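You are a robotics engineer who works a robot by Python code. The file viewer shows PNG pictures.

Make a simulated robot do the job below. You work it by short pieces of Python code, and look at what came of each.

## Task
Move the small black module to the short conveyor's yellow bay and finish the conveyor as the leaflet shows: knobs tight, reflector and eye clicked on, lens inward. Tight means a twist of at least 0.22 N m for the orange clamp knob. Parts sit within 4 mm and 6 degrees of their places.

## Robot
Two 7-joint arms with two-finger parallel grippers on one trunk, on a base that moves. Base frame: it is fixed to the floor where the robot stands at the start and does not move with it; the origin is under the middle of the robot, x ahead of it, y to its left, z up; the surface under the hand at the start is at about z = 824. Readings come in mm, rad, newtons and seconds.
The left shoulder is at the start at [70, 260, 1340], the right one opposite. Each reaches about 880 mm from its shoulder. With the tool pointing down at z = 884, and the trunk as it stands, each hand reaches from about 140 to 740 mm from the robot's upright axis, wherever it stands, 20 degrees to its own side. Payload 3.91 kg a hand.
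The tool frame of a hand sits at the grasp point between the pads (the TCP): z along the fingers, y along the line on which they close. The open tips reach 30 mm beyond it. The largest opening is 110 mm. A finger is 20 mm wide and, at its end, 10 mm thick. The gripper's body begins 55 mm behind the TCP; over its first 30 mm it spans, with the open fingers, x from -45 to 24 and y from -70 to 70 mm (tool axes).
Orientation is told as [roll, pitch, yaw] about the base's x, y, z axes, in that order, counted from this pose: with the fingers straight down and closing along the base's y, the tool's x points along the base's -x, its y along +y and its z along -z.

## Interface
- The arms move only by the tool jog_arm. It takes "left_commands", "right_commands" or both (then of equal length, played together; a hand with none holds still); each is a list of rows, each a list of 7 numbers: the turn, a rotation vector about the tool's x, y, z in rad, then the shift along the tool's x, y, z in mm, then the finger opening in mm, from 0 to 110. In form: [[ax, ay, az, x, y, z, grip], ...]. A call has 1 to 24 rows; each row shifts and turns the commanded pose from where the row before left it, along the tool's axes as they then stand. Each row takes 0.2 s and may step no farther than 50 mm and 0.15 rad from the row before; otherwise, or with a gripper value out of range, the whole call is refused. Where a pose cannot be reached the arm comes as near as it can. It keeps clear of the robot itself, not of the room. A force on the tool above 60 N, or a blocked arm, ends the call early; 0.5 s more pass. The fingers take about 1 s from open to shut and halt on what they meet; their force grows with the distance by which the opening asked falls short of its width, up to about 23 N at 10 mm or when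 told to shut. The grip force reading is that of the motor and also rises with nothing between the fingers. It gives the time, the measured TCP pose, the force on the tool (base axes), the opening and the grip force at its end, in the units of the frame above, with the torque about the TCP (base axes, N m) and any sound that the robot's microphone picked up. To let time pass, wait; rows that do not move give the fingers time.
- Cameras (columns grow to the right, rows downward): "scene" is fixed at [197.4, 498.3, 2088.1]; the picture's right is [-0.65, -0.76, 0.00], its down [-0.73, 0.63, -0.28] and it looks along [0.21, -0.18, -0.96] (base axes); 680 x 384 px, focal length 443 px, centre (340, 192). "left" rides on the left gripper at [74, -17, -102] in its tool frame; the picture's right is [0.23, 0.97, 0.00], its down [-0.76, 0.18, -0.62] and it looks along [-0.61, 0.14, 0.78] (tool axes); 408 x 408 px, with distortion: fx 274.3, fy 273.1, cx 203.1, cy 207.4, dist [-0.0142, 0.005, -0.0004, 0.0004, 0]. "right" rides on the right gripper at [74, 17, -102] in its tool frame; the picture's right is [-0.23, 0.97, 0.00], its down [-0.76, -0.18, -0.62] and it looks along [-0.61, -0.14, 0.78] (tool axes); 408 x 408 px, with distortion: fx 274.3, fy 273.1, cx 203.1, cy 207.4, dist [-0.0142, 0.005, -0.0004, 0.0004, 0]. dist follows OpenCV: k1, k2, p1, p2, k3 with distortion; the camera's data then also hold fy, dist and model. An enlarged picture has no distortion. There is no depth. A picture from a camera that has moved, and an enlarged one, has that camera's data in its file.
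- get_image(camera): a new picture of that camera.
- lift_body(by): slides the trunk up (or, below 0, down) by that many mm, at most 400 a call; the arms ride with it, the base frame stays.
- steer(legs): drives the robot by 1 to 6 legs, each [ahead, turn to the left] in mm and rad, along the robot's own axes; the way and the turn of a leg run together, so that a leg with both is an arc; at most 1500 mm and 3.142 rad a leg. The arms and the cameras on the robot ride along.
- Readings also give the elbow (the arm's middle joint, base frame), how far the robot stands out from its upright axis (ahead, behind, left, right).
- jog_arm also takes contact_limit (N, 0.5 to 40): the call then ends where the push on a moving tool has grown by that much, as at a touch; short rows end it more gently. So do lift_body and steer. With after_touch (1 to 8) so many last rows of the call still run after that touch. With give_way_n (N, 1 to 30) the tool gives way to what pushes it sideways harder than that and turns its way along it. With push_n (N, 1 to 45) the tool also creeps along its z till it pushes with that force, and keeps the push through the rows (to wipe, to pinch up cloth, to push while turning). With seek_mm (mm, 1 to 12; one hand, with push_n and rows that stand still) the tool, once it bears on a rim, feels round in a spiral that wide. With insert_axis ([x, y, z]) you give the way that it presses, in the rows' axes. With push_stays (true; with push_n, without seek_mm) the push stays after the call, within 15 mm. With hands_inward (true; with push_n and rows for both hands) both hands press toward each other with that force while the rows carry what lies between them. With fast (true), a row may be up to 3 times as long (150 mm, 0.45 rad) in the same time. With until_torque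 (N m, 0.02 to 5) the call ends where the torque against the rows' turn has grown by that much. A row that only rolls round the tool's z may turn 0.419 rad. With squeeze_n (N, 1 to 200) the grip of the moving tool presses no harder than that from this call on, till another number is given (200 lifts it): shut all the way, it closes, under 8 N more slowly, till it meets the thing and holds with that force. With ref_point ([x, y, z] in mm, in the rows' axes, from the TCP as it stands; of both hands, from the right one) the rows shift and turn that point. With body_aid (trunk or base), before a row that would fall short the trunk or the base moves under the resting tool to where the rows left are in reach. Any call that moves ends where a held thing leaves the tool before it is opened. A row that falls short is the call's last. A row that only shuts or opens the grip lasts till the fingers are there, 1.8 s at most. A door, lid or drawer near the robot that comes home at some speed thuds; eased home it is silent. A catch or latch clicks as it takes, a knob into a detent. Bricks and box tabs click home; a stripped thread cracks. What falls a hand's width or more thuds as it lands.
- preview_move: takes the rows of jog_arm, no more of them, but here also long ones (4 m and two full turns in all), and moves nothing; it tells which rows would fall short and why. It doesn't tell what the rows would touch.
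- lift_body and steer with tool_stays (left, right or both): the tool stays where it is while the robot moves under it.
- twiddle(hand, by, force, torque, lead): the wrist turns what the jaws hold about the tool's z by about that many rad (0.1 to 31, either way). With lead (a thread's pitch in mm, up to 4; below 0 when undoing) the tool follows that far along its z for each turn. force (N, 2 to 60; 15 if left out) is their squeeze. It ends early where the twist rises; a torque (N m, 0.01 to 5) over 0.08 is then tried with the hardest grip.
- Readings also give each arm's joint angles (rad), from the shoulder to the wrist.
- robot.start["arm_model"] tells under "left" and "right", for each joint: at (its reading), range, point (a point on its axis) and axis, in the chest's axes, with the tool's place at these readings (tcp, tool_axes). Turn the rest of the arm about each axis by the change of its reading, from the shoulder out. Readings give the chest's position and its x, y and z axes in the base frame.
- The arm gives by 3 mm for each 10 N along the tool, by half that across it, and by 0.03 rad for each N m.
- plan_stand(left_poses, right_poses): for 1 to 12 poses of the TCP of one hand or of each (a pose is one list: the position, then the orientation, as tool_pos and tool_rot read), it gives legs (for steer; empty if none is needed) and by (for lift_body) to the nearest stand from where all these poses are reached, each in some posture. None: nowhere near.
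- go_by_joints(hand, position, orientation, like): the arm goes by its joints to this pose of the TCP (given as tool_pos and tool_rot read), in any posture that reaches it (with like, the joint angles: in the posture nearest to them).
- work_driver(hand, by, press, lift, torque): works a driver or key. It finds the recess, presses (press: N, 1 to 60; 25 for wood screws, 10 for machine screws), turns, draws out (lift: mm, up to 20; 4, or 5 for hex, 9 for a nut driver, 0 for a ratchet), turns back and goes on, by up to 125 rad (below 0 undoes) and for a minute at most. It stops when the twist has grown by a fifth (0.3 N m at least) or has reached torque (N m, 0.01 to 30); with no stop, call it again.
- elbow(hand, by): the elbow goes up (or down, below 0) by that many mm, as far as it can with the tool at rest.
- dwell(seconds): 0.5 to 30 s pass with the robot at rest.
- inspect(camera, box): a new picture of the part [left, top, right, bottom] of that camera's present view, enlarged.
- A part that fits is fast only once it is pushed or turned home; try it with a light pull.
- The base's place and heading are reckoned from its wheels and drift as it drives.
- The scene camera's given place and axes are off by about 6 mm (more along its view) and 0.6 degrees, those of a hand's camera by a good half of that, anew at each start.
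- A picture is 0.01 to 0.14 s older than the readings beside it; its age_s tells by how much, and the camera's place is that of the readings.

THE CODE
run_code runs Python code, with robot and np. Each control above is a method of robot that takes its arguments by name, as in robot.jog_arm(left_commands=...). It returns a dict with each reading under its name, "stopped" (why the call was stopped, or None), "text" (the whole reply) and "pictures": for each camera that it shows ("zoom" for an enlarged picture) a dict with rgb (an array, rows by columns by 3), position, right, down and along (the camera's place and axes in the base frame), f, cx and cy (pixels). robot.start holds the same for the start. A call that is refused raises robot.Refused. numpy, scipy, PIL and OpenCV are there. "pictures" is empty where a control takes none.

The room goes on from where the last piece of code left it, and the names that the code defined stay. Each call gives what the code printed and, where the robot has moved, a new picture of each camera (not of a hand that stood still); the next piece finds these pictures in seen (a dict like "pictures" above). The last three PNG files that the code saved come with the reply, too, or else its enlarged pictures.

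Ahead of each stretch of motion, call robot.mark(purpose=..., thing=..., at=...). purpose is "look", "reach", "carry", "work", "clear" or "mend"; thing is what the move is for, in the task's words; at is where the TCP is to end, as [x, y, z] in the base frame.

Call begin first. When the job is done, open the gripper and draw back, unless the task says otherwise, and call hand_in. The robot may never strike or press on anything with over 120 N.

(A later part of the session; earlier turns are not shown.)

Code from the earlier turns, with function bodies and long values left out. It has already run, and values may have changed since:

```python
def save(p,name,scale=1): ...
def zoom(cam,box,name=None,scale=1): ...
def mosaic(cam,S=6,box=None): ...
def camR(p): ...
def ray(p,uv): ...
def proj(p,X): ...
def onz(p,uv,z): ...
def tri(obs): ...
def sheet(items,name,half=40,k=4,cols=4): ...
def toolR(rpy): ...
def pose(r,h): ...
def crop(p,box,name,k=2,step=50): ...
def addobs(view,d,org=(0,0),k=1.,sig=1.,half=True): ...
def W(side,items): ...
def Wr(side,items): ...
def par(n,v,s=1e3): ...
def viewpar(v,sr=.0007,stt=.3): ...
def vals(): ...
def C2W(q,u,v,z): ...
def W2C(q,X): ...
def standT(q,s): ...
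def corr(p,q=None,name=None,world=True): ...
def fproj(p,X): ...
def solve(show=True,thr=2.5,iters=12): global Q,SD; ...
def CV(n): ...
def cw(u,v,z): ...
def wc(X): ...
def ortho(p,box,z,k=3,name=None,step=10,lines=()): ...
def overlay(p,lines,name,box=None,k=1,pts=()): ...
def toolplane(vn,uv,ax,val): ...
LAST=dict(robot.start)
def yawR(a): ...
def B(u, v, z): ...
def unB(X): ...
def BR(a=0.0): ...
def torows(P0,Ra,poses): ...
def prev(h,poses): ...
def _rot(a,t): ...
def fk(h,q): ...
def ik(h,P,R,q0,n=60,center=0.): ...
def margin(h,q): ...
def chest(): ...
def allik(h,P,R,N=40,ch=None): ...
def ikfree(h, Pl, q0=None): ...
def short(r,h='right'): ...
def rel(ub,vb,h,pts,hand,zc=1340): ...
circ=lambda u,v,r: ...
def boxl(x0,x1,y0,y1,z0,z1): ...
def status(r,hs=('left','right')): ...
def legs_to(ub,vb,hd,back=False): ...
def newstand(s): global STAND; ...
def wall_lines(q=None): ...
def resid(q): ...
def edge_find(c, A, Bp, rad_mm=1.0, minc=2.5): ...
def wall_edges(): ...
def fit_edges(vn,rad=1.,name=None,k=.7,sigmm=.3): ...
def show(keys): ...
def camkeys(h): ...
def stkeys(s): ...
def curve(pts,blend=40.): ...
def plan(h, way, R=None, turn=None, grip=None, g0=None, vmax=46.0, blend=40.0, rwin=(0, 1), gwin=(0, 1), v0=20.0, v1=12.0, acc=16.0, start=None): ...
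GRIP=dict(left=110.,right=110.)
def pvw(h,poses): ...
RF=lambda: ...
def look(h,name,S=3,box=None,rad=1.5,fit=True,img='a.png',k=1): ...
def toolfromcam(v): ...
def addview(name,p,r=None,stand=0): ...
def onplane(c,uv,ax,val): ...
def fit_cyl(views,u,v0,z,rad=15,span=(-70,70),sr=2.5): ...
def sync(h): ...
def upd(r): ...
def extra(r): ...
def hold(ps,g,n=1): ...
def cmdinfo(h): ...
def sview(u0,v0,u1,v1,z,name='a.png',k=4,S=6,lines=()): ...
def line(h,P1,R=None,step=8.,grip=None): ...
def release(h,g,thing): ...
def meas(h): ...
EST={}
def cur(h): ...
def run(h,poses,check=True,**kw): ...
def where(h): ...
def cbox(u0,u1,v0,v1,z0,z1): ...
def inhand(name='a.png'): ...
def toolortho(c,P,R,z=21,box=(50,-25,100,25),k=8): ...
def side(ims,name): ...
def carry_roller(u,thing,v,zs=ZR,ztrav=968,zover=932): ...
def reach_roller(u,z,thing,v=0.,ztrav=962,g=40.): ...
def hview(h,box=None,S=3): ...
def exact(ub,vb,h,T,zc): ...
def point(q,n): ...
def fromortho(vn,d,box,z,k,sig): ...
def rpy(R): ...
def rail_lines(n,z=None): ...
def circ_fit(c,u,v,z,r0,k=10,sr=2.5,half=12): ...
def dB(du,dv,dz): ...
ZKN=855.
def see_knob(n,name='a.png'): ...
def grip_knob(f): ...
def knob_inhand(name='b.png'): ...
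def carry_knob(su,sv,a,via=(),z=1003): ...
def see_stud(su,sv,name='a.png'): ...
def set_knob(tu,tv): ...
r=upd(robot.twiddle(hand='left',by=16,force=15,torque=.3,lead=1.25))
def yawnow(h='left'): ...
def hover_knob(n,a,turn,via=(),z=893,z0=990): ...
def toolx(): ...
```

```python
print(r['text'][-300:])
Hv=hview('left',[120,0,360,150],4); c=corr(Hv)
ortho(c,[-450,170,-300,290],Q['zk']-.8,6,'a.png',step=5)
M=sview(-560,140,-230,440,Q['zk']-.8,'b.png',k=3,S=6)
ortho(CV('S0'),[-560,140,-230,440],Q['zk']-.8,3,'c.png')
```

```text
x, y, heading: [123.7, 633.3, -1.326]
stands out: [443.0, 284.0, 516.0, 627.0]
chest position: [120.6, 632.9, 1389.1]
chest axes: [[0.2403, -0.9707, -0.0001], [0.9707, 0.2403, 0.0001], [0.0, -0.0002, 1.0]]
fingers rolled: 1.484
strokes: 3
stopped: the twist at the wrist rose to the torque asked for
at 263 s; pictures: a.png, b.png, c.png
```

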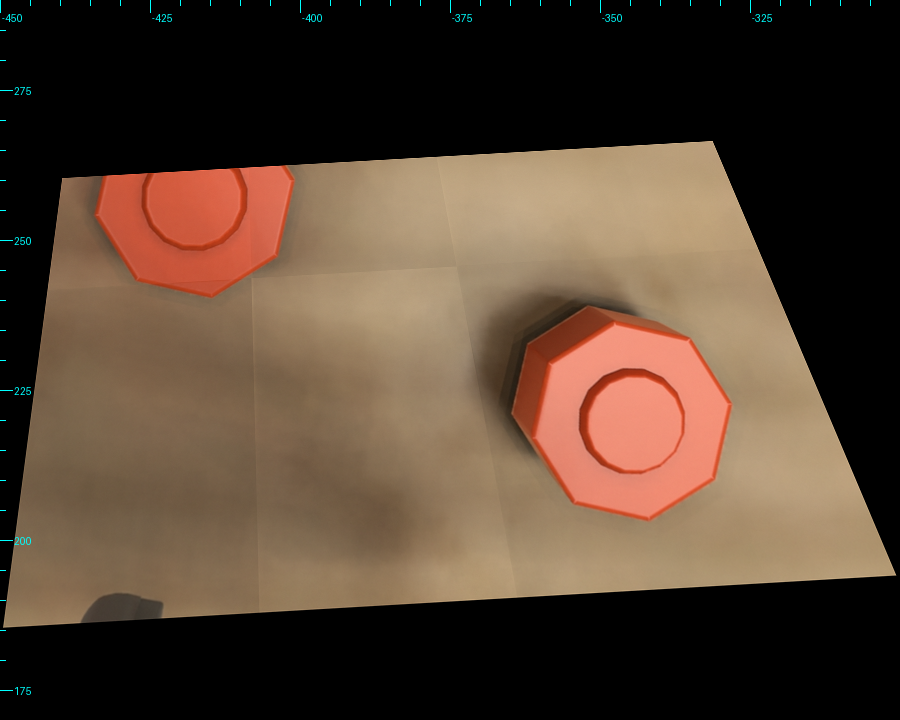

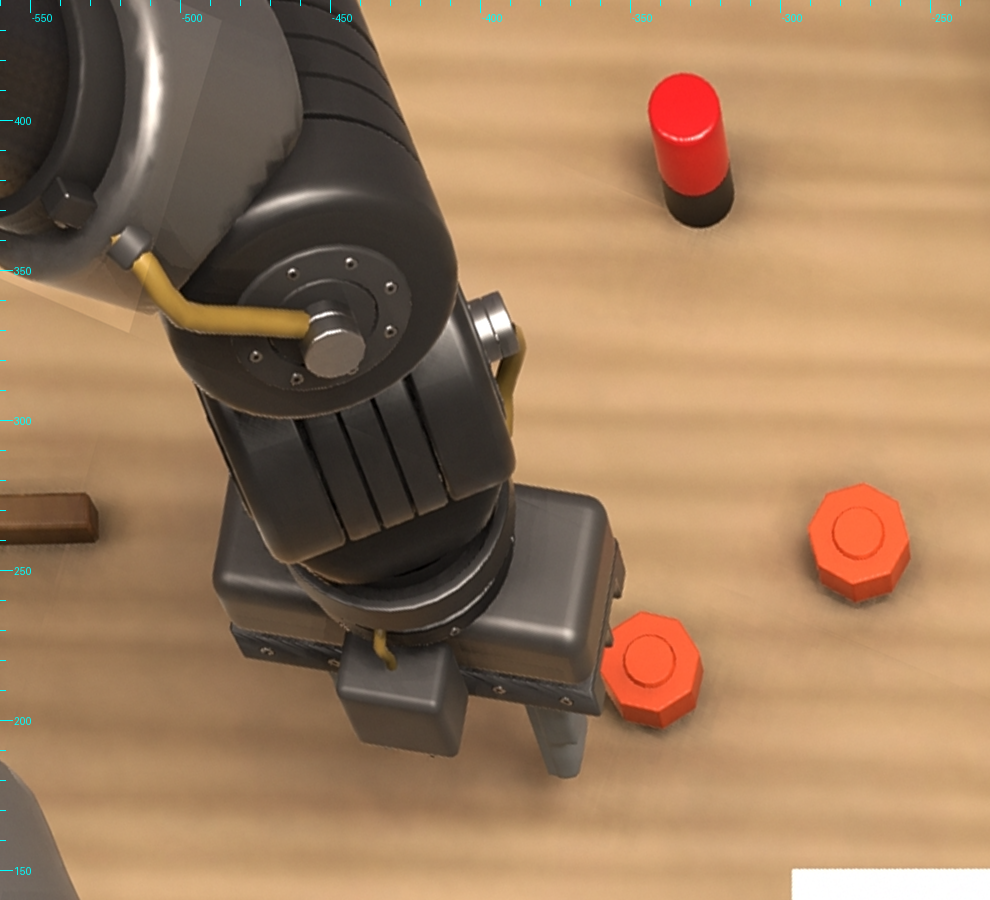

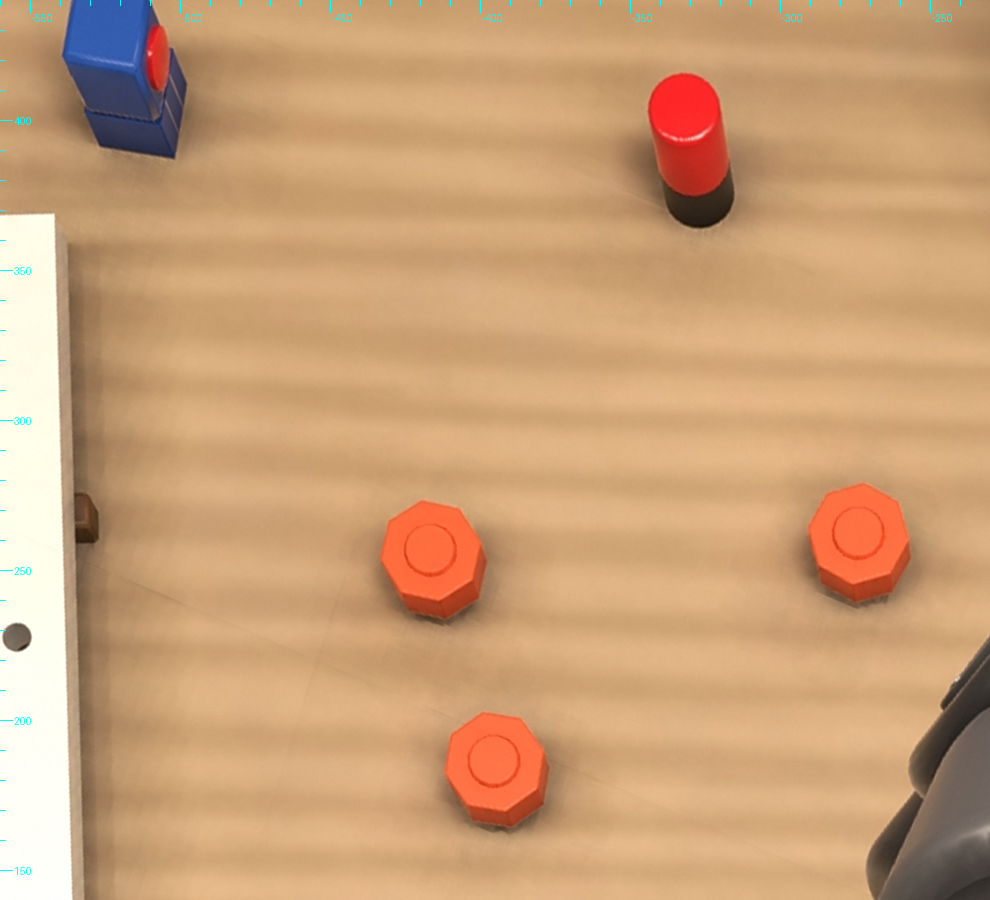

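```python
robot.mark(purpose='reach',thing='orange clamp knob',at=B(-344.1,220.4,ZKN).tolist())
y=unB(meas('left')[0]); P,R=cur('left'); print(unB(P))
T=B(-344.1,220.4,ZKN)
ps=plan('left',[T+[0,0,35],T],R=BR(np.radians(167.6)),blend=16,v0=12,v1=5,acc=7,rwin=(0,.6))
r=run('left',hold(ps,18)); where('left'); extra(r); im=knob_inhand()
```

```text
[-396.    186.59  892.79]
left t=265.3 uvz [-343.23  220.7   854.74] yaw 2.9284 lean u -0.0012 v -0.0018 F [0.1, -0.1, -1.1] T [-0.02, 0.01, 0.02] w 30.9 g 23.0 q [1.15, 1.27, -2.15, 1.5, -0.58, -0.06, -0.53]
at 265 s; pictures: scene, left, b.png
```

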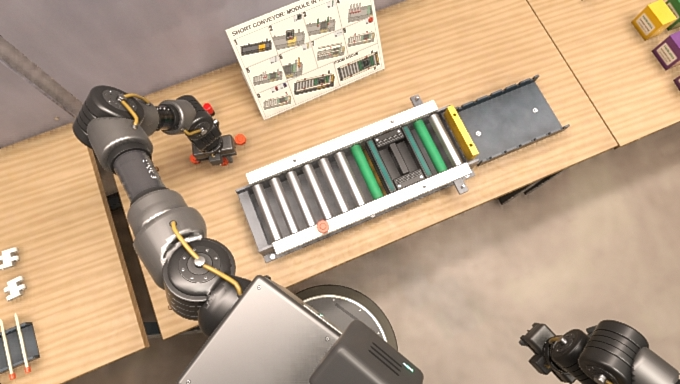

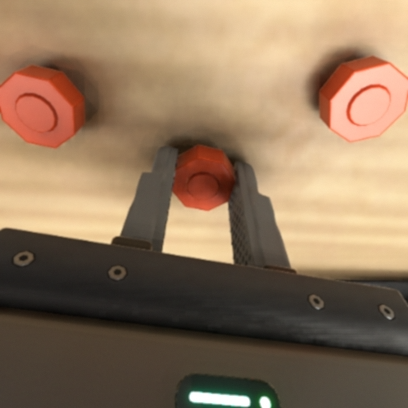

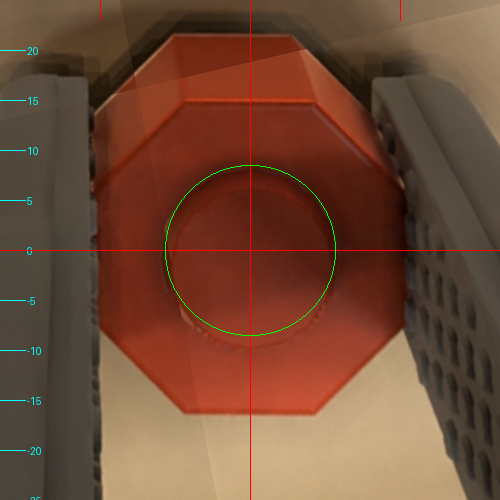

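```python
def carry_knob(su,sv,a,turn,via=(),z=1002):
    x=unB(cur('left')[0]); robot.mark(purpose='carry',thing='orange clamp knob onto its stud',at=B(su,sv,958).tolist())
    ps=plan('left',[B(x[0],x[1],990)]+[B(*p) for p in via]+[B(su,sv,z)],R=BR(np.radians(a)),turn=np.radians(turn),blend=50,v0=12,v1=6,acc=12,rwin=(.04,.97))
    print(len(ps)); r=run('left',ps); where('left'); extra(r)
carry_knob(150,-104,-60,132)
f=see_stud(150,-104); print(toolx())
```

```text
20
left t=269.8 uvz [ 150.6  -103.96 1000.78] yaw -1.0476 lean u 0.0001 v -0.0044 F [-0.2, -0.2, 0.2] T [0.01, 0.03, -0.02] w 30.9 g 23.2 q [1.42, 0.06, -1.77, 1.15, -1.32, -0.05, 2.64]
stud seen [ 149.99 -103.56    2.99    0.01]
[-0.87 -0.5 ]
at 270 s; pictures: scene, left, a.png
```

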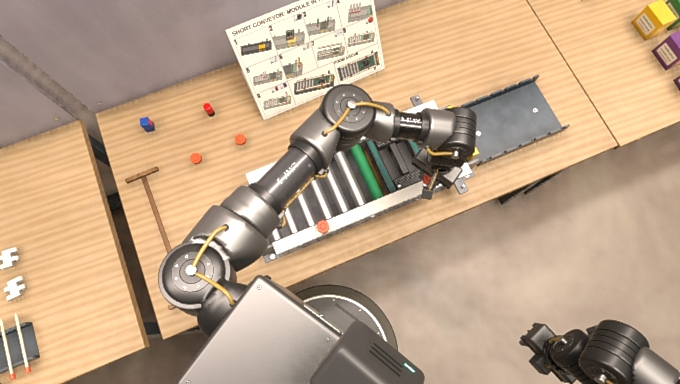

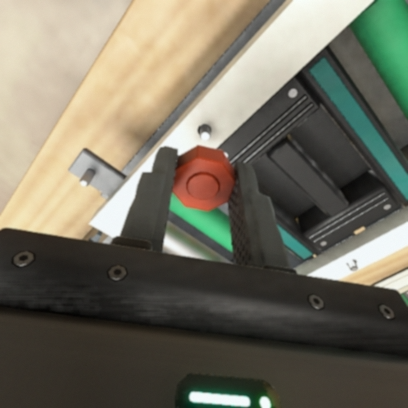

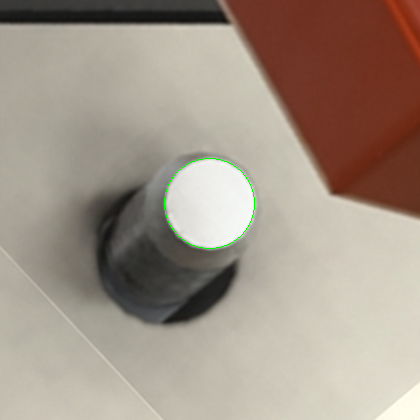

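```python
set_knob(149.3,-103.9)
im=knob_inhand()
```

```text
left t=270.9 uvz [ 149.12 -103.38  967.81] yaw -1.0477 lean u 0.0016 v -0.0044 F [0.9, -0.6, -0.8] T [-0.01, 0.02, 0.01] w 30.9 g 23.0 q [1.38, 0.05, -1.83, 1.1, -1.24, -0.05, 2.62]
STOPPED stopped in row 4 (left hand): the force on the tool changed by as much as was asked; the commanded pose now lies on the row's line, as far along as the tool got
left t=272.1 uvz [ 149.5 -103.9  959.5] yaw -1.0462 lean u 0.0010 v -0.0063 F [-0.7, -0.1, -0.9] T [-0.03, 0.01, -0.02] w 30.9 g 22.9 q [1.37, 0.04, -1.83, 1.08, -1.24, -0.05, 2.6]
  | stopped in row 4 (left hand): the force on the tool changed by as much as was asked; the commanded pose now lies on the row's line, as far along as the tool got
at 272 s; pictures: scene, left, b.png
```

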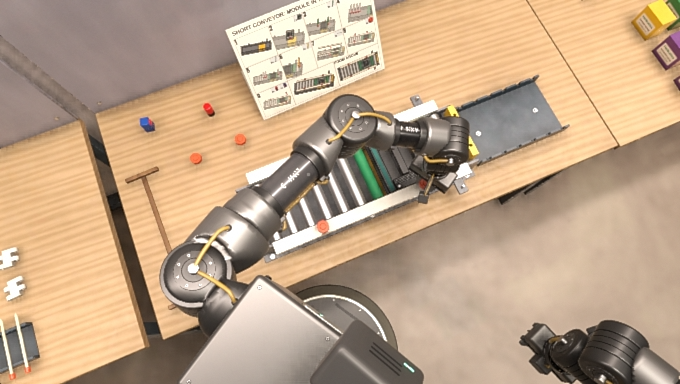

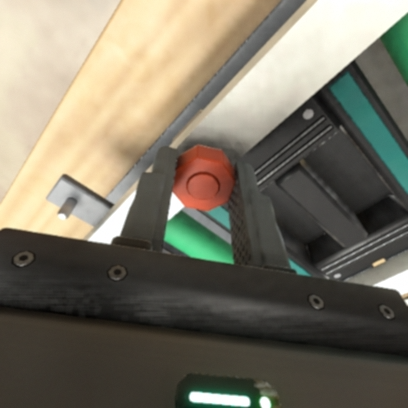

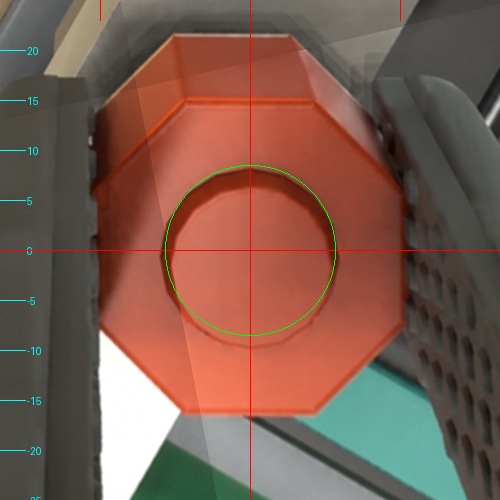

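```python
def first_stroke(su,sv):
    global TURNED
    robot.mark(purpose='work',thing='screw the orange clamp knob tight',at=B(su,sv,953).tolist())
    y0=unB(meas('left')[0]); q7=LAST['left_joint angles'][6]; tot=min(5.5,q7+2.76); n=int(np.ceil(tot/.405))
    r=upd(robot.jog_arm(left_commands=[[0,0,tot/n,0,0,0,18]]*n,push_n=4,until_torque=.25)); EST.clear(); y1=where('left'); extra(r)
    TURNED=q7-LAST['left_joint angles'][6]; print('sank',y0[2]-y1[2],'turned',TURNED); return y1
y1=first_stroke(150,-104); im=knob_inhand()
```

```text
left t=275.4 uvz [ 149.69 -103.85  957.19] yaw -0.1296 lean u 0.0028 v -0.0000 F [-1.6, -0.2, 5.3] T [0.05, -0.03, 0.01] w 30.9 g 22.9 q [1.65, -0.14, -2.58, 1.25, -0.59, 0.34, -2.28]
sank 2.308533679558309 turned 4.883
at 275 s; pictures: scene, left, b.png
```

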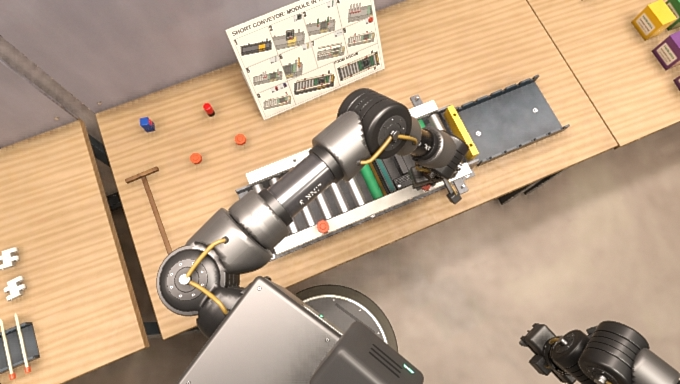

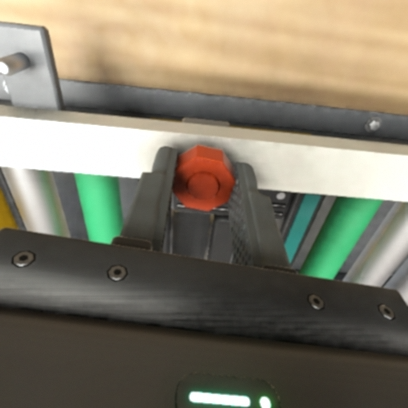

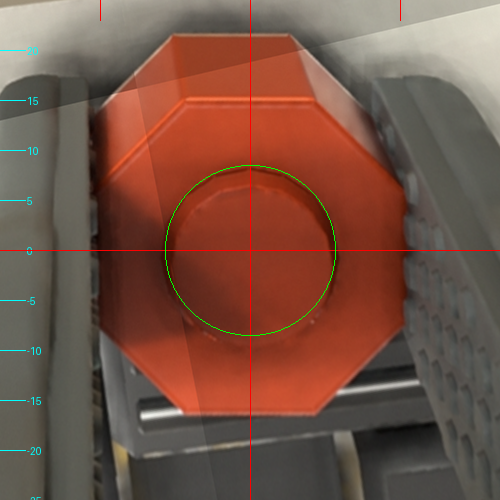

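```python
def stroke(dz,back=6,fwd=None,step=np.pi/8,tq=.3):
    # open, wind back by whole flats, shut again, then turn clockwise
    n=back*2
    rows=[[0,0,0,0,0,0,41]]+[[0,0,-np.pi/8,0,0,0,41]]*n+([[0,0,0,0,0,dz,41]] if abs(dz)>.3 else [])+[[0,0,0,0,0,0,18]]
    r=upd(robot.jog_arm(left_commands=rows)); EST.clear()
    if r['stopped']: extra(r); return r,0
    w0=r['left_gripper_width']; f0=r['left_force']; a0=yawnow(); tot=fwd or back*np.pi/4; m=int(np.ceil(tot/step-1e-6))
    r=upd(robot.jog_arm(left_commands=[[0,0,tot/m,0,0,0,18]]*m,until_torque=tq)); EST.clear()
    t=(a0-yawnow())%(2*np.pi); t=t-2*np.pi if t>6 else t
    print('regrip w',w0,f0,'turned %.2f'%t); where('left'); extra(r); return r,t
TURNED=5.37
for i in range(2):
    r,t=stroke(-.8 if i==0 else .9); TURNED+=t
    if r['stopped']: break
print(TURNED); im=knob_inhand()
```

```text
regrip w 30.9 [-0.4, -0.1, 0.1] turned 4.71
left t=283.4 uvz [ 149.5  -103.72  955.08] yaw -0.1287 lean u -0.0026 v -0.0007 F [-2.5, -1.7, -0.5] T [-0.06, -0.02, 0.03] w 30.9 g 22.9 q [1.55, -0.04, -2.29, 1.19, -0.89, 0.22, -2.49]
regrip w 30.9 [-1.1, 1.2, 1.1] turned 4.72
left t=290.4 uvz [ 149.62 -104.    953.78] yaw -0.1278 lean u -0.0023 v -0.0020 F [-3.0, -1.1, 0.3] T [-0.02, -0.01, 0.01] w 30.9 g 23.1 q [1.53, -0.04, -2.27, 1.18, -0.9, 0.21, -2.51]
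14.802634781856964
at 290 s; pictures: scene, b.png
```

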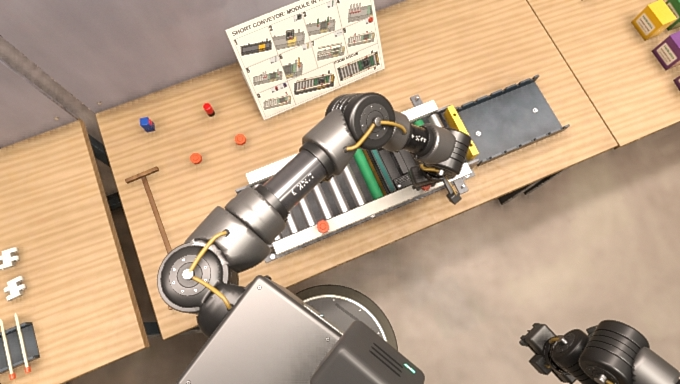

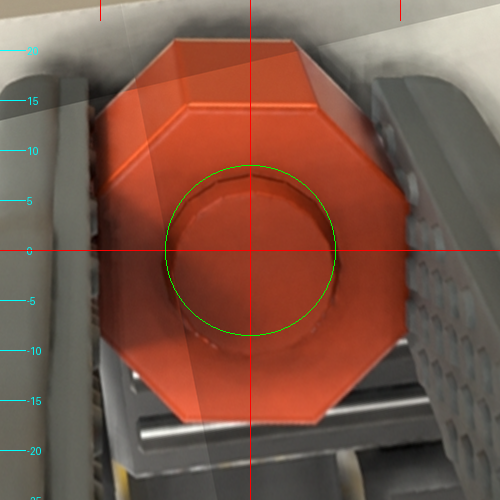

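```python
r,t=stroke(0.); TURNED+=t
if not r['stopped']:
    r,t=stroke(.9,step=.3); TURNED+=t
print(TURNED); im=knob_inhand()
```

```text
regrip w 30.7 [-1.0, 1.5, -0.4] turned 4.71
left t=297.2 uvz [ 149.53 -104.2   953.15] yaw -0.1268 lean u 0.0010 v -0.0004 F [-2.3, 0.6, 0.0] T [-0.13, -0.01, 0.04] w 30.8 g 23.4 q [1.53, -0.04, -2.26, 1.18, -0.91, 0.2, -2.52]
regrip w 31.0 [-1.0, 1.1, -0.7] turned 4.72
left t=305.4 uvz [ 149.69 -103.56  952.97] yaw -0.1294 lean u -0.0034 v 0.0015 F [-3.1, 0.2, 0.1] T [-0.06, 0.02, 0.04] w 30.6 g 23.1 q [1.53, -0.04, -2.26, 1.18, -0.91, 0.21, -2.51]
24.23246801282962
at 305 s; pictures: scene, b.png
```

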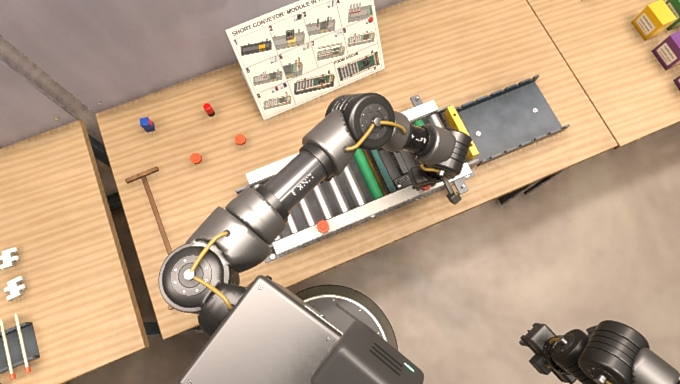

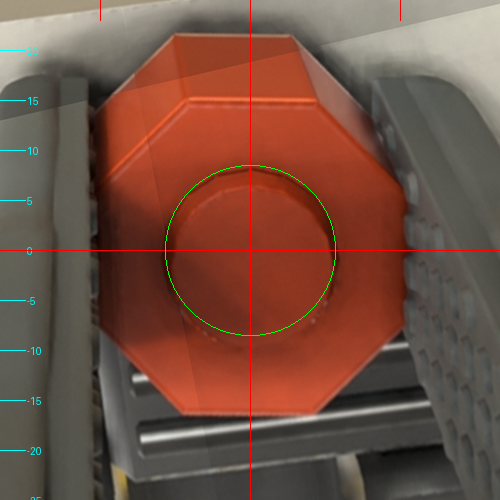

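```python
r,t=stroke(0.,back=4,step=.12); TURNED+=t
print(TURNED); im=knob_inhand()
```

```text
Traceback (most recent call last):
  File "code91", line 2, in <module>
    r,t=stroke(0.,back=4,step=.12); TURNED+=t
        ~~~~~~^^^^^^^^^^^^^^^^^^^^
  File "code89", line 9, in stroke
    r=upd(robot.jog_arm(left_commands=[[0,0,tot/m,0,0,0,18]]*m,until_torque=tq)); EST.clear()
          ~~~~~~~~~~~~~^^^^^^^^^^^^^^^^^^^^^^^^^^^^^^^^^^^^^^^^^^^^^^^^^^^^^^^^
Refused: the rows must be a list of 1 to 24 entries
at 309 s; pictures: scene, left
```

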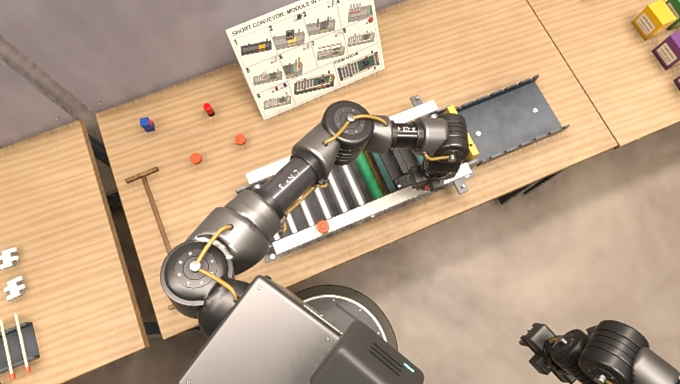

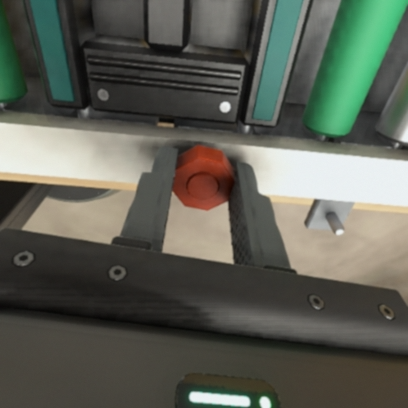

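```python
where('left'); a0=yawnow()
r=upd(robot.jog_arm(left_commands=[[0,0,.12,0,0,0,18]]*24,until_torque=.3)); EST.clear()
t=(a0-yawnow())%(2*np.pi); TURNED+=t; print(t,TURNED); where('left'); extra(r); im=knob_inhand()
```

```text
left t=309.0 uvz [ 150.21 -102.24  954.92] yaw 3.0106 lean u 0.0004 v -0.0021 F [0.1, 0.4, 1.4] T [-0.06, 0.1, 0.01] w 30.6 g 22.8 q [1.3, 0.05, -1.69, 1.02, -1.31, -0.16, 0.29]
2.1049583022962572 26.337426315125878
left t=313.3 uvz [ 150.16 -104.16  954.41] yaw 0.9056 lean u 0.0016 v 0.0022 F [-0.9, -2.7, 0.5] T [0.08, 0.2, -0.3] w 30.6 g 23.1 q [1.49, -0.02, -2.17, 1.15, -0.99, 0.15, -1.54]
  | stopped in row 19 (left hand): the torque grew by the amount asked; the commanded pose is now the measured one
at 313 s; pictures: scene, left, b.png
```

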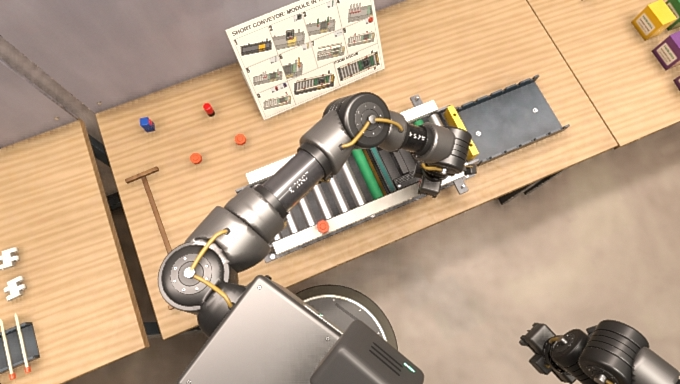

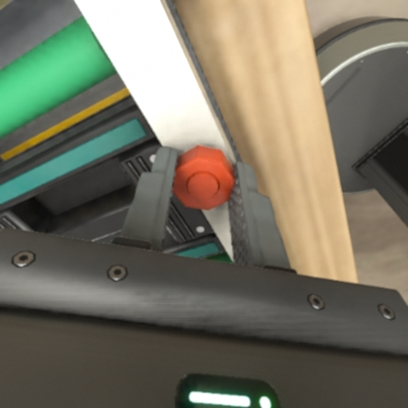

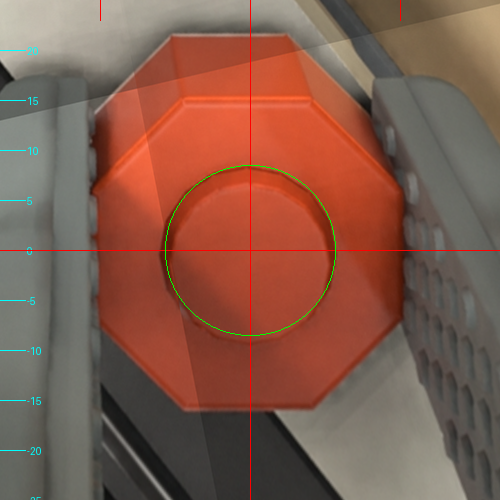

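```python
a0=yawnow()
for i in range(4):
    r=upd(robot.jog_arm(left_commands=[[0,0,.02,0,0,0,18]])); EST.clear()
    print(i,'turned %.4f'%(a0-yawnow()),r['left_ft_torque'],r['left_force'],r['left_gripper_width'],r['time_s']); extra(r)
    if r['left_ft_torque'][2]>.28: break
```

```text
0 turned 0.0001 [-0.28, -0.17, 0.28] [-1.8, -1.8, 0.6] 30.6 313.7
1 turned 0.0143 [0.15, 0.22, 0.36] [-0.2, -1.9, 1.5] 30.6 314.1
at 314 s; pictures: scene
```

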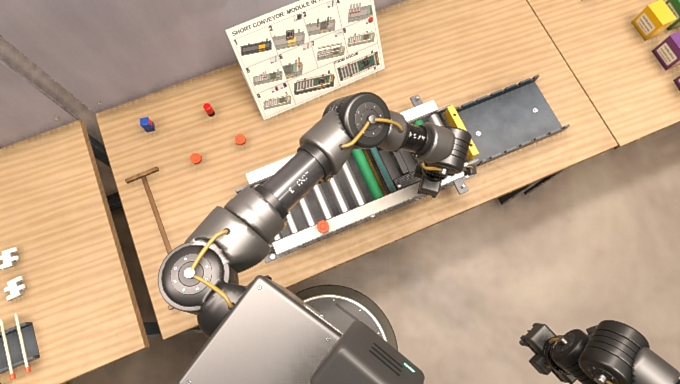

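```python
GRIP['left']=18.
release('left',44,'orange clamp knob')
EST.clear()
hover_knob('k1',196.4,145,z0=1000)
f=see_knob('k1'); print(toolx())
```

```text
| left_mean force: [-0.86, -1.02, 0.3]
  | right_mean force: [0.05, 0.07, 0.11]
21
left t=319.3 uvz [-274.28  263.53  893.75] yaw -2.8568 lean u 0.0007 v 0.0006 F [-0.2, -0.3, 0.4] T [0.0, -0.01, 0.02] w 44.9 g 0.0 q [1.27, 1.18, -2.07, 1.37, -0.78, 0.03, -0.03]
knob seen [-275.02  263.31    8.74    0.12] model [-274.16  262.27  840.64]
[-0.28  0.96]
at 319 s; pictures: scene, left, a.png
```

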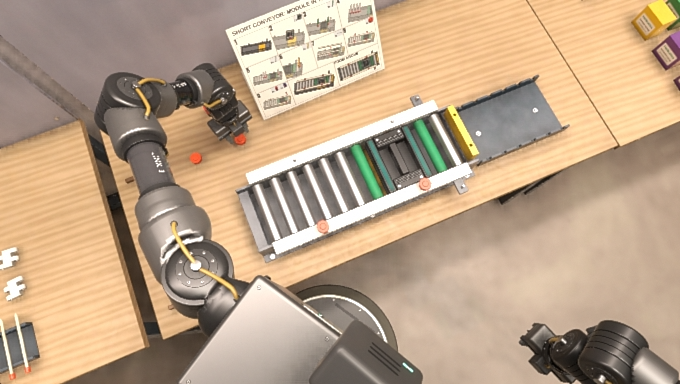

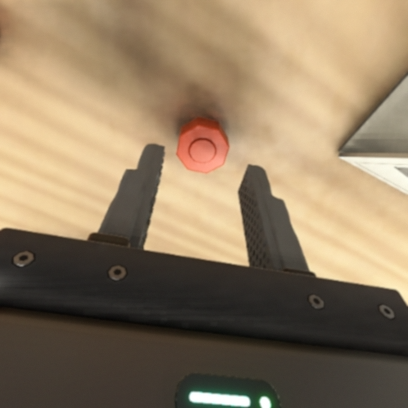

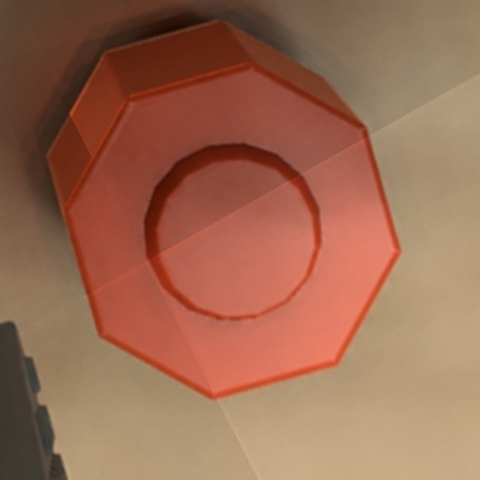

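```python
grip_knob((-275.1,263.4)); im=knob_inhand()
if abs(LAST['left_gripper_width']-30.7)<1:
    carry_knob(150,104,-50,114)
    f=see_stud(150,104); print(toolx())
```

```text
left t=320.8 uvz [-273.9   263.64  854.89] yaw -2.8588 lean u 0.0010 v -0.0005 F [-0.8, -0.8, 0.2] T [-0.01, 0.01, -0.02] w 31.0 g 22.7 q [1.16, 1.11, -2.07, 1.26, -0.69, 0.06, -0.04]
17
left t=324.8 uvz [ 151.87  102.88 1001.9 ] yaw -0.8773 lean u 0.0004 v 0.0027 F [-0.1, 0.9, 0.0] T [-0.02, -0.01, -0.02] w 30.9 g 22.9 q [1.43, 0.08, -1.98, 0.42, -1.25, 0.32, 2.14]
stud seen [150.01 105.03   3.11   0.06]
[-0.77 -0.64]
at 325 s; pictures: scene, left, b.png, a.png
```

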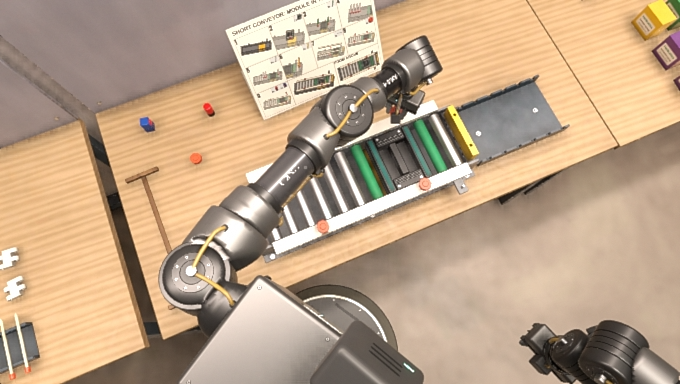

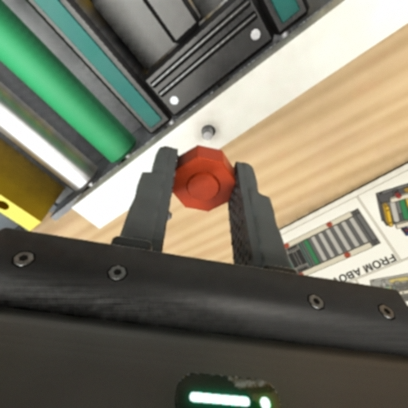

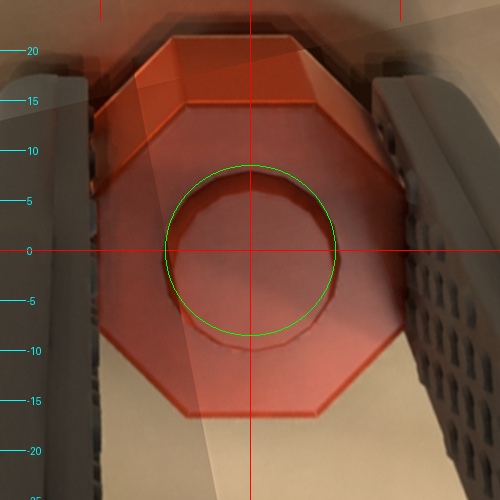

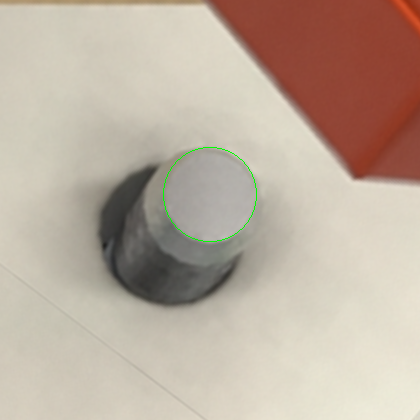

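```python
c0,A0=chest()
for dzc in (0,-30):
    q,e,pts,Rr=ikfree('left',A0.T@(B(149.4,104.5,952)-c0-[0,0,dzc]),np.array(LAST['left_joint angles'])); print(dzc,q,e)
print(pvw('left',[(B(149.4,104.5,z),cur('left')[1],18) for z in (980,966,952)]))
```

```text
0 [ 1.4   0.05 -2.36  0.48 -0.96  0.58  2.14] 5.135939753484091e-13
-30 [ 1.46  0.1  -2.24  0.58 -1.06  0.48  2.14] 8.168229466171742e-13
every row is in reach
at 325 s; pictures: scene
```

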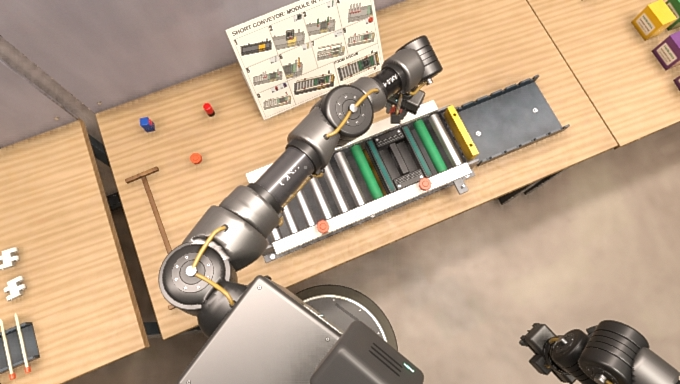

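```python
set_knob(149.5,104.5)
im=knob_inhand()
```

```text
left t=325.8 uvz [148.71 104.6  966.37] yaw -0.8773 lean u 0.0006 v 0.0021 F [-0.1, 0.4, -0.5] T [-0.01, 0.0, -0.01] w 30.9 g 22.9 q [1.37, 0.02, -2.17, 0.31, -1.15, 0.48, 2.18]
STOPPED stopped in row 5 (left hand): the force on the tool changed by as much as was asked; the commanded pose now lies on the row's line, as far along as the tool got
left t=327.3 uvz [150.2  103.78 956.58] yaw -0.8768 lean u 0.0007 v 0.0030 F [-0.2, 0.4, 1.0] T [0.01, -0.01, 0.04] w 30.9 g 23.0 q [1.35, 0.0, -2.26, 0.3, -1.09, 0.55, 2.24]
  | stopped in row 5 (left hand): the force on the tool changed by as much as was asked; the commanded pose now lies on the row's line, as far along as the tool got
at 327 s; pictures: scene, left, b.png
```

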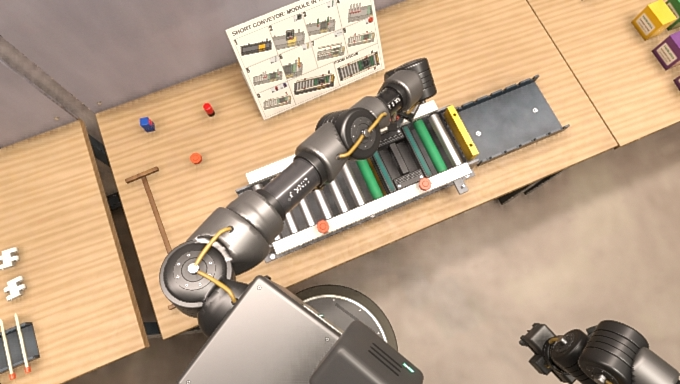

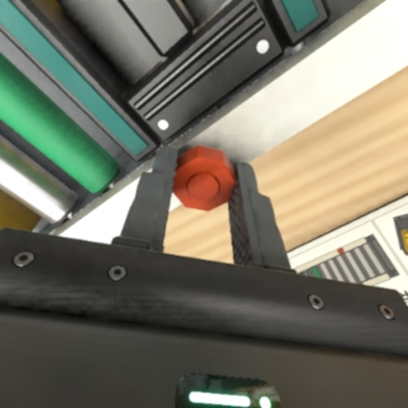

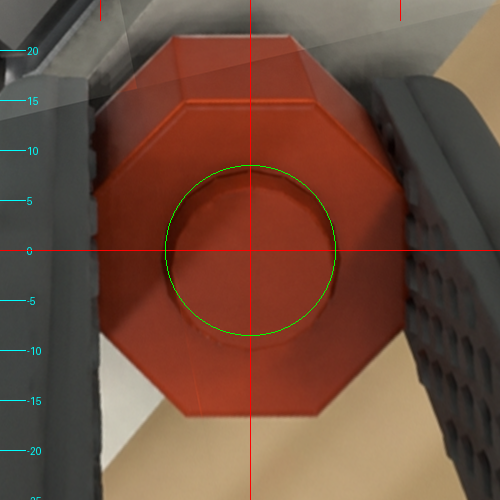

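```python
a0=yawnow(); y1=first_stroke(150,104); TURNED=(a0-yawnow())%(2*np.pi); print(TURNED)
for i,dz in enumerate((-.5,.9,.9,.9)):
    r,t=stroke(dz,step=np.pi/8 if i<3 else .3); TURNED+=t
    if r['stopped'] or abs(r['left_gripper_width']-30.8)>1.5: break
print(TURNED); im=knob_inhand()
```

```text
left t=330.6 uvz [150.27 104.55 956.11] yaw 0.4055 lean u 0.0016 v -0.0020 F [-1.6, -0.9, 4.4] T [0.06, 0.0, 0.0] w 30.9 g 22.8 q [1.48, 0.07, -2.58, 0.7, -0.71, 0.64, -2.31]
sank 0.47454044238645565 turned 4.548
5.000871397281606
regrip w 30.9 [0.5, -1.3, 0.6] turned 4.72
left t=338.2 uvz [149.64 104.21 954.53] yaw 0.4084 lean u -0.0008 v -0.0013 F [-1.1, -0.1, 0.3] T [-0.02, -0.03, 0.04] w 30.9 g 23.2 q [1.44, 0.07, -2.45, 0.61, -0.86, 0.6, -2.46]
regrip w 30.7 [0.3, 0.2, 0.4] turned 4.71
left t=345.1 uvz [149.75 104.14 953.39] yaw 0.4080 lean u -0.0022 v -0.0026 F [-2.4, -2.2, -0.7] T [-0.03, -0.05, -0.01] w 30.5 g 22.7 q [1.44, 0.07, -2.45, 0.6, -0.86, 0.6, -2.46]
regrip w 30.8 [0.4, 0.1, 0.1] turned 4.72
left t=352.2 uvz [150.47 103.07 952.59] yaw 0.4072 lean u -0.0001 v -0.0028 F [0.0, -1.5, -0.4] T [0.0, 0.0, 0.03] w 30.7 g 22.9 q [1.43, 0.06, -2.42, 0.56, -0.89, 0.59, -2.5]
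regrip w 30.7 [-1.4, -0.3, -0.3] turned 4.71
left t=359.9 uvz [150.6  103.4  951.11] yaw 0.4068 lean u -0.0008 v -0.0024 F [-2.8, -2.0, 0.3] T [-0.01, -0.03, 0.06] w 30.7 g 22.7 q [1.43, 0.06, -2.43, 0.57, -0.88, 0.59, -2.49]
23.863033255610546
at 360 s; pictures: scene, left, b.png
```

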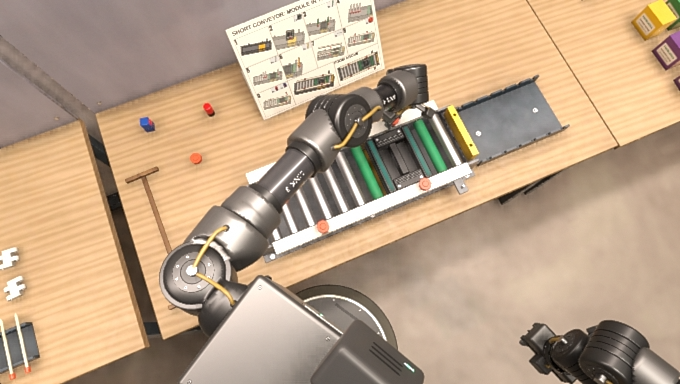

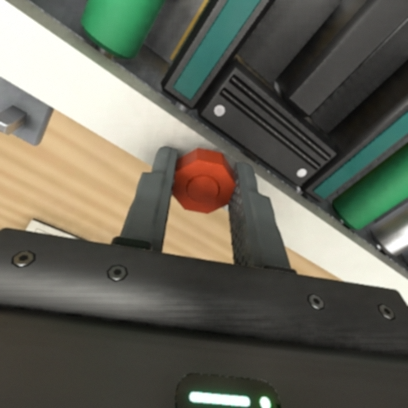

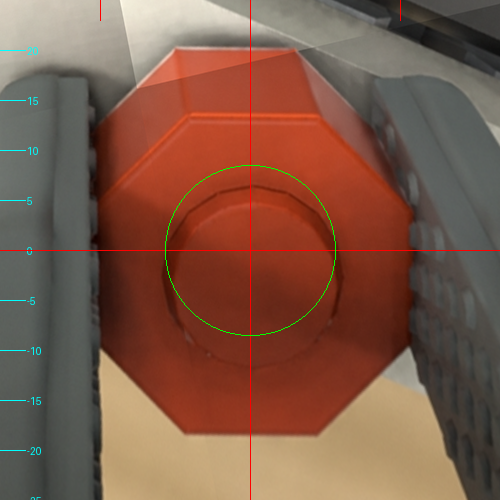

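```python
def confirm():
    a0=yawnow()
    for i in range(5):
        if LAST['left_ft_torque'][2]>=.3: break
        r=upd(robot.jog_arm(left_commands=[[0,0,.033 if LAST['left_ft_torque'][2]<-.1 else .018,0,0,0,18]])); EST.clear()
        print(i,'turned %.4f'%(a0-yawnow()),r['left_ft_torque'],r['left_force'],r['left_gripper_width'],r['time_s']); extra(r)
r,t=stroke(0.,back=4,fwd=2.87,step=.12); TURNED+=t; print(TURNED)
if r['stopped']: confirm()
im=knob_inhand()
```

```text
regrip w 30.6 [0.6, -0.5, 0.3] turned 1.57
left t=366.7 uvz [149.58 104.28 951.62] yaw 1.9832 lean u 0.0038 v 0.0023 F [-1.0, -2.1, -0.2] T [0.07, -0.26, -0.21] w 30.6 g 23.4 q [1.41, 0.06, -2.39, 0.55, -0.91, 0.57, -0.95]
  | stopped in row 14 (left hand): the torque grew by the amount asked; the commanded pose is now the measured one
25.43463716925696
0 turned 0.0164 [-0.13, 0.29, 0.21] [1.0, -2.3, 0.0] 30.6 367.4
1 turned 0.0324 [0.07, -0.11, 0.36] [-1.0, -1.7, 1.4] 30.6 367.9
at 368 s; pictures: scene, left, b.png
```

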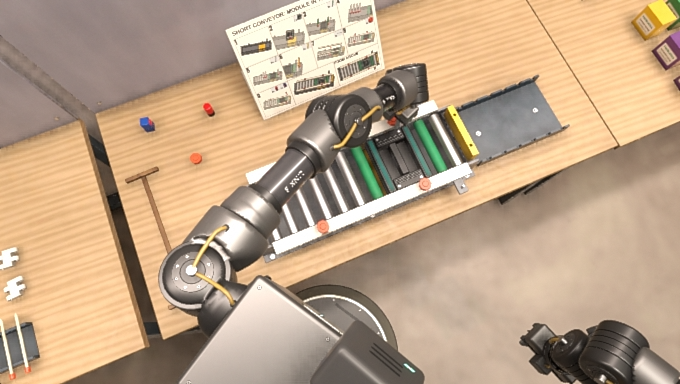

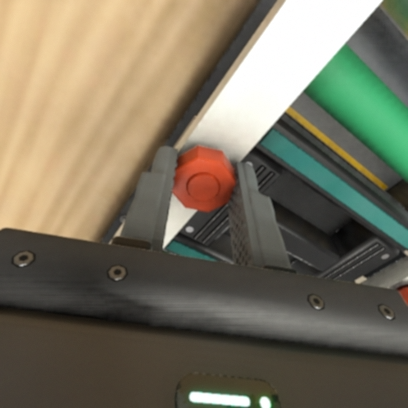

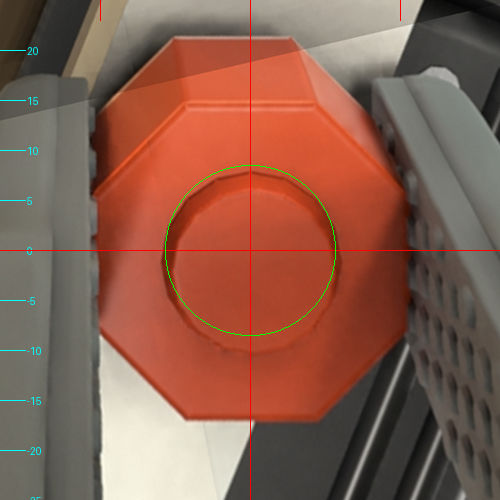

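```python
GRIP['left']=18.
release('left',44,'orange clamp knob')
EST.clear()
hover_knob('k2',212.5,100,z0=1000)
f=see_knob('k2'); print(toolx())
```

```text
| left_mean force: [-0.28, -0.55, 0.45]
  | right_mean force: [0.01, 0.33, -0.04]
17
left t=372.6 uvz [-418.87  255.94  896.32] yaw -2.5760 lean u -0.0016 v -0.0036 F [-0.3, 0.3, 0.6] T [0.0, 0.0, -0.03] w 45.7 g 0.0 q [1.14, 1.45, -2.06, 1.46, -0.65, 0.04, 0.06]
knob seen [-416.76  257.39    8.71    0.11] model [-416.69  256.71  840.64]
[-0.54  0.84]
at 373 s; pictures: scene, left, a.png
```

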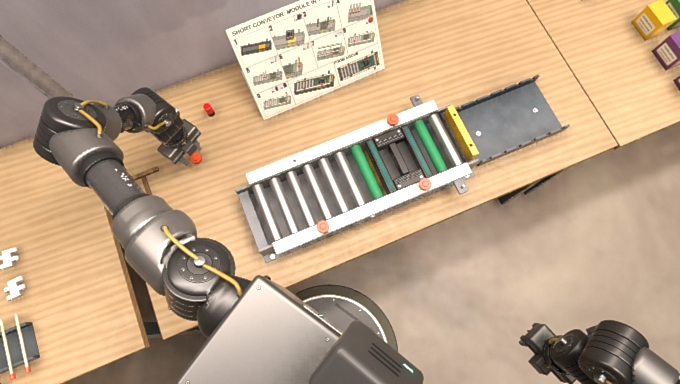

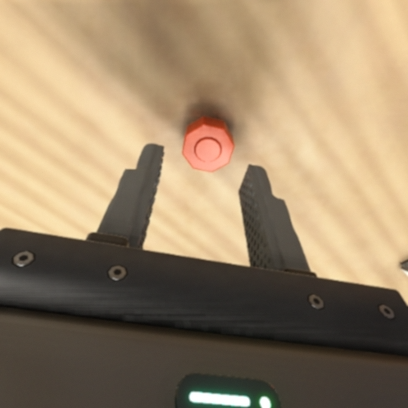

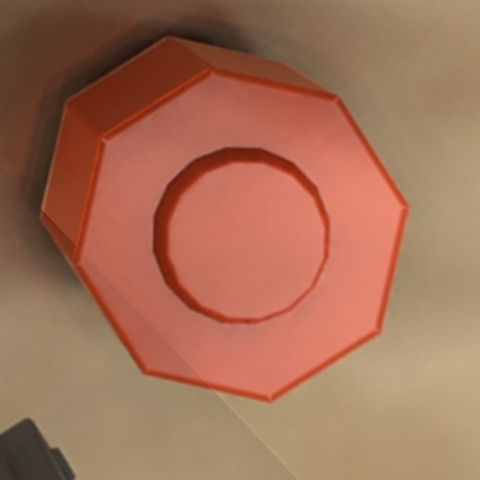

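```python
grip_knob((-417.3,257.3)); im=knob_inhand()
if abs(LAST['left_gripper_width']-30.7)<1:
    carry_knob(-150,104,-55,92)
    f=see_stud(-150,104); print(toolx())
```

```text
left t=374.4 uvz [-416.58  258.79  854.38] yaw -2.5770 lean u 0.0021 v 0.0049 F [-0.2, -0.2, 0.6] T [0.02, -0.02, 0.02] w 31.1 g 22.5 q [1.01, 1.35, -2.09, 1.35, -0.5, 0.08, 0.09]
14
left t=377.6 uvz [-149.95  103.63 1000.44] yaw -0.9574 lean u 0.0010 v 0.0024 F [0.1, 0.2, 0.1] T [0.01, 0.01, 0.04] w 31.1 g 22.8 q [1.38, 1.04, -1.78, 1.95, -1.25, -0.23, 2.52]
stud seen [-150.16  104.44    3.1     0.07]
[-0.82 -0.58]
at 378 s; pictures: scene, left, b.png, a.png
```

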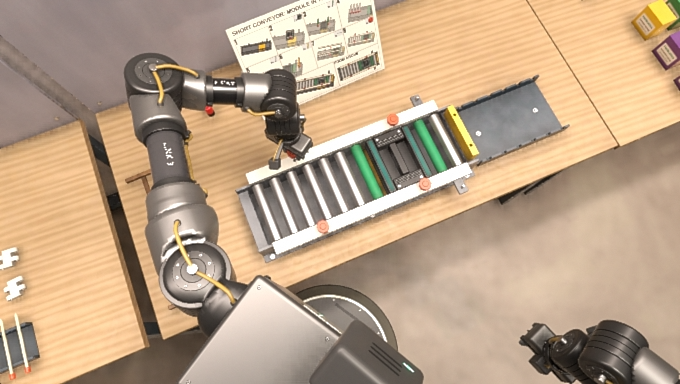

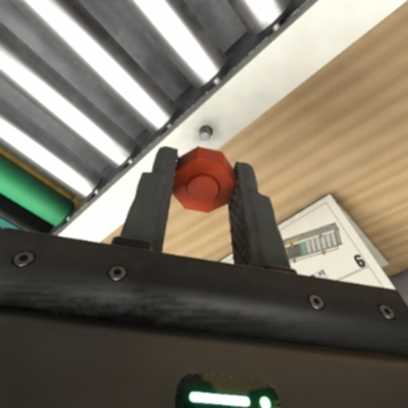

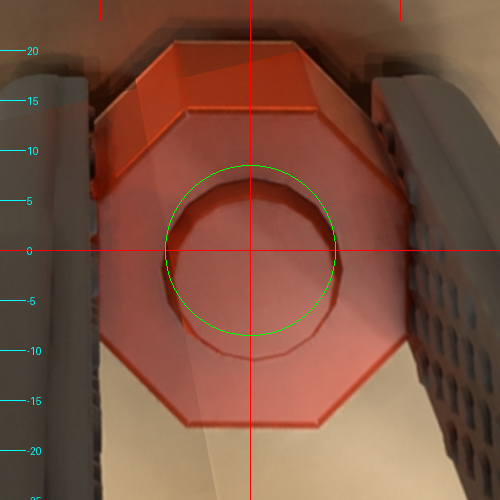

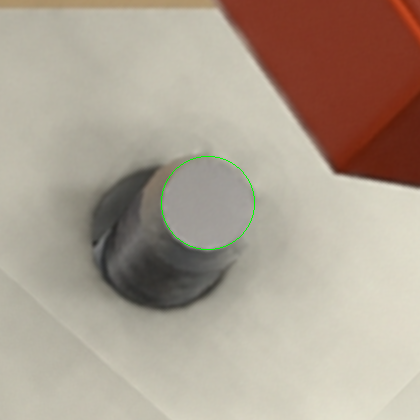

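```python
set_knob(-151.0,103.8)
im=knob_inhand()
```

```text
left t=378.7 uvz [-151.11  104.81  966.48] yaw -0.9574 lean u -0.0000 v 0.0023 F [0.0, -0.6, -1.1] T [-0.02, -0.04, -0.02] w 31.1 g 23.3 q [1.31, 1.01, -1.82, 1.88, -1.16, -0.27, 2.46]
STOPPED stopped in row 4 (left hand): the force on the tool changed by as much as was asked; the commanded pose now lies on the row's line, as far along as the tool got
left t=379.9 uvz [-149.57  104.77  959.58] yaw -0.9580 lean u 0.0005 v 0.0018 F [-0.3, -0.6, 0.2] T [-0.04, 0.02, 0.02] w 31.1 g 22.8 q [1.3, 1.0, -1.82, 1.86, -1.15, -0.28, 2.45]
  | stopped in row 4 (left hand): the force on the tool changed by as much as was asked; the commanded pose now lies on the row's line, as far along as the tool got
at 380 s; pictures: scene, left, b.png
```

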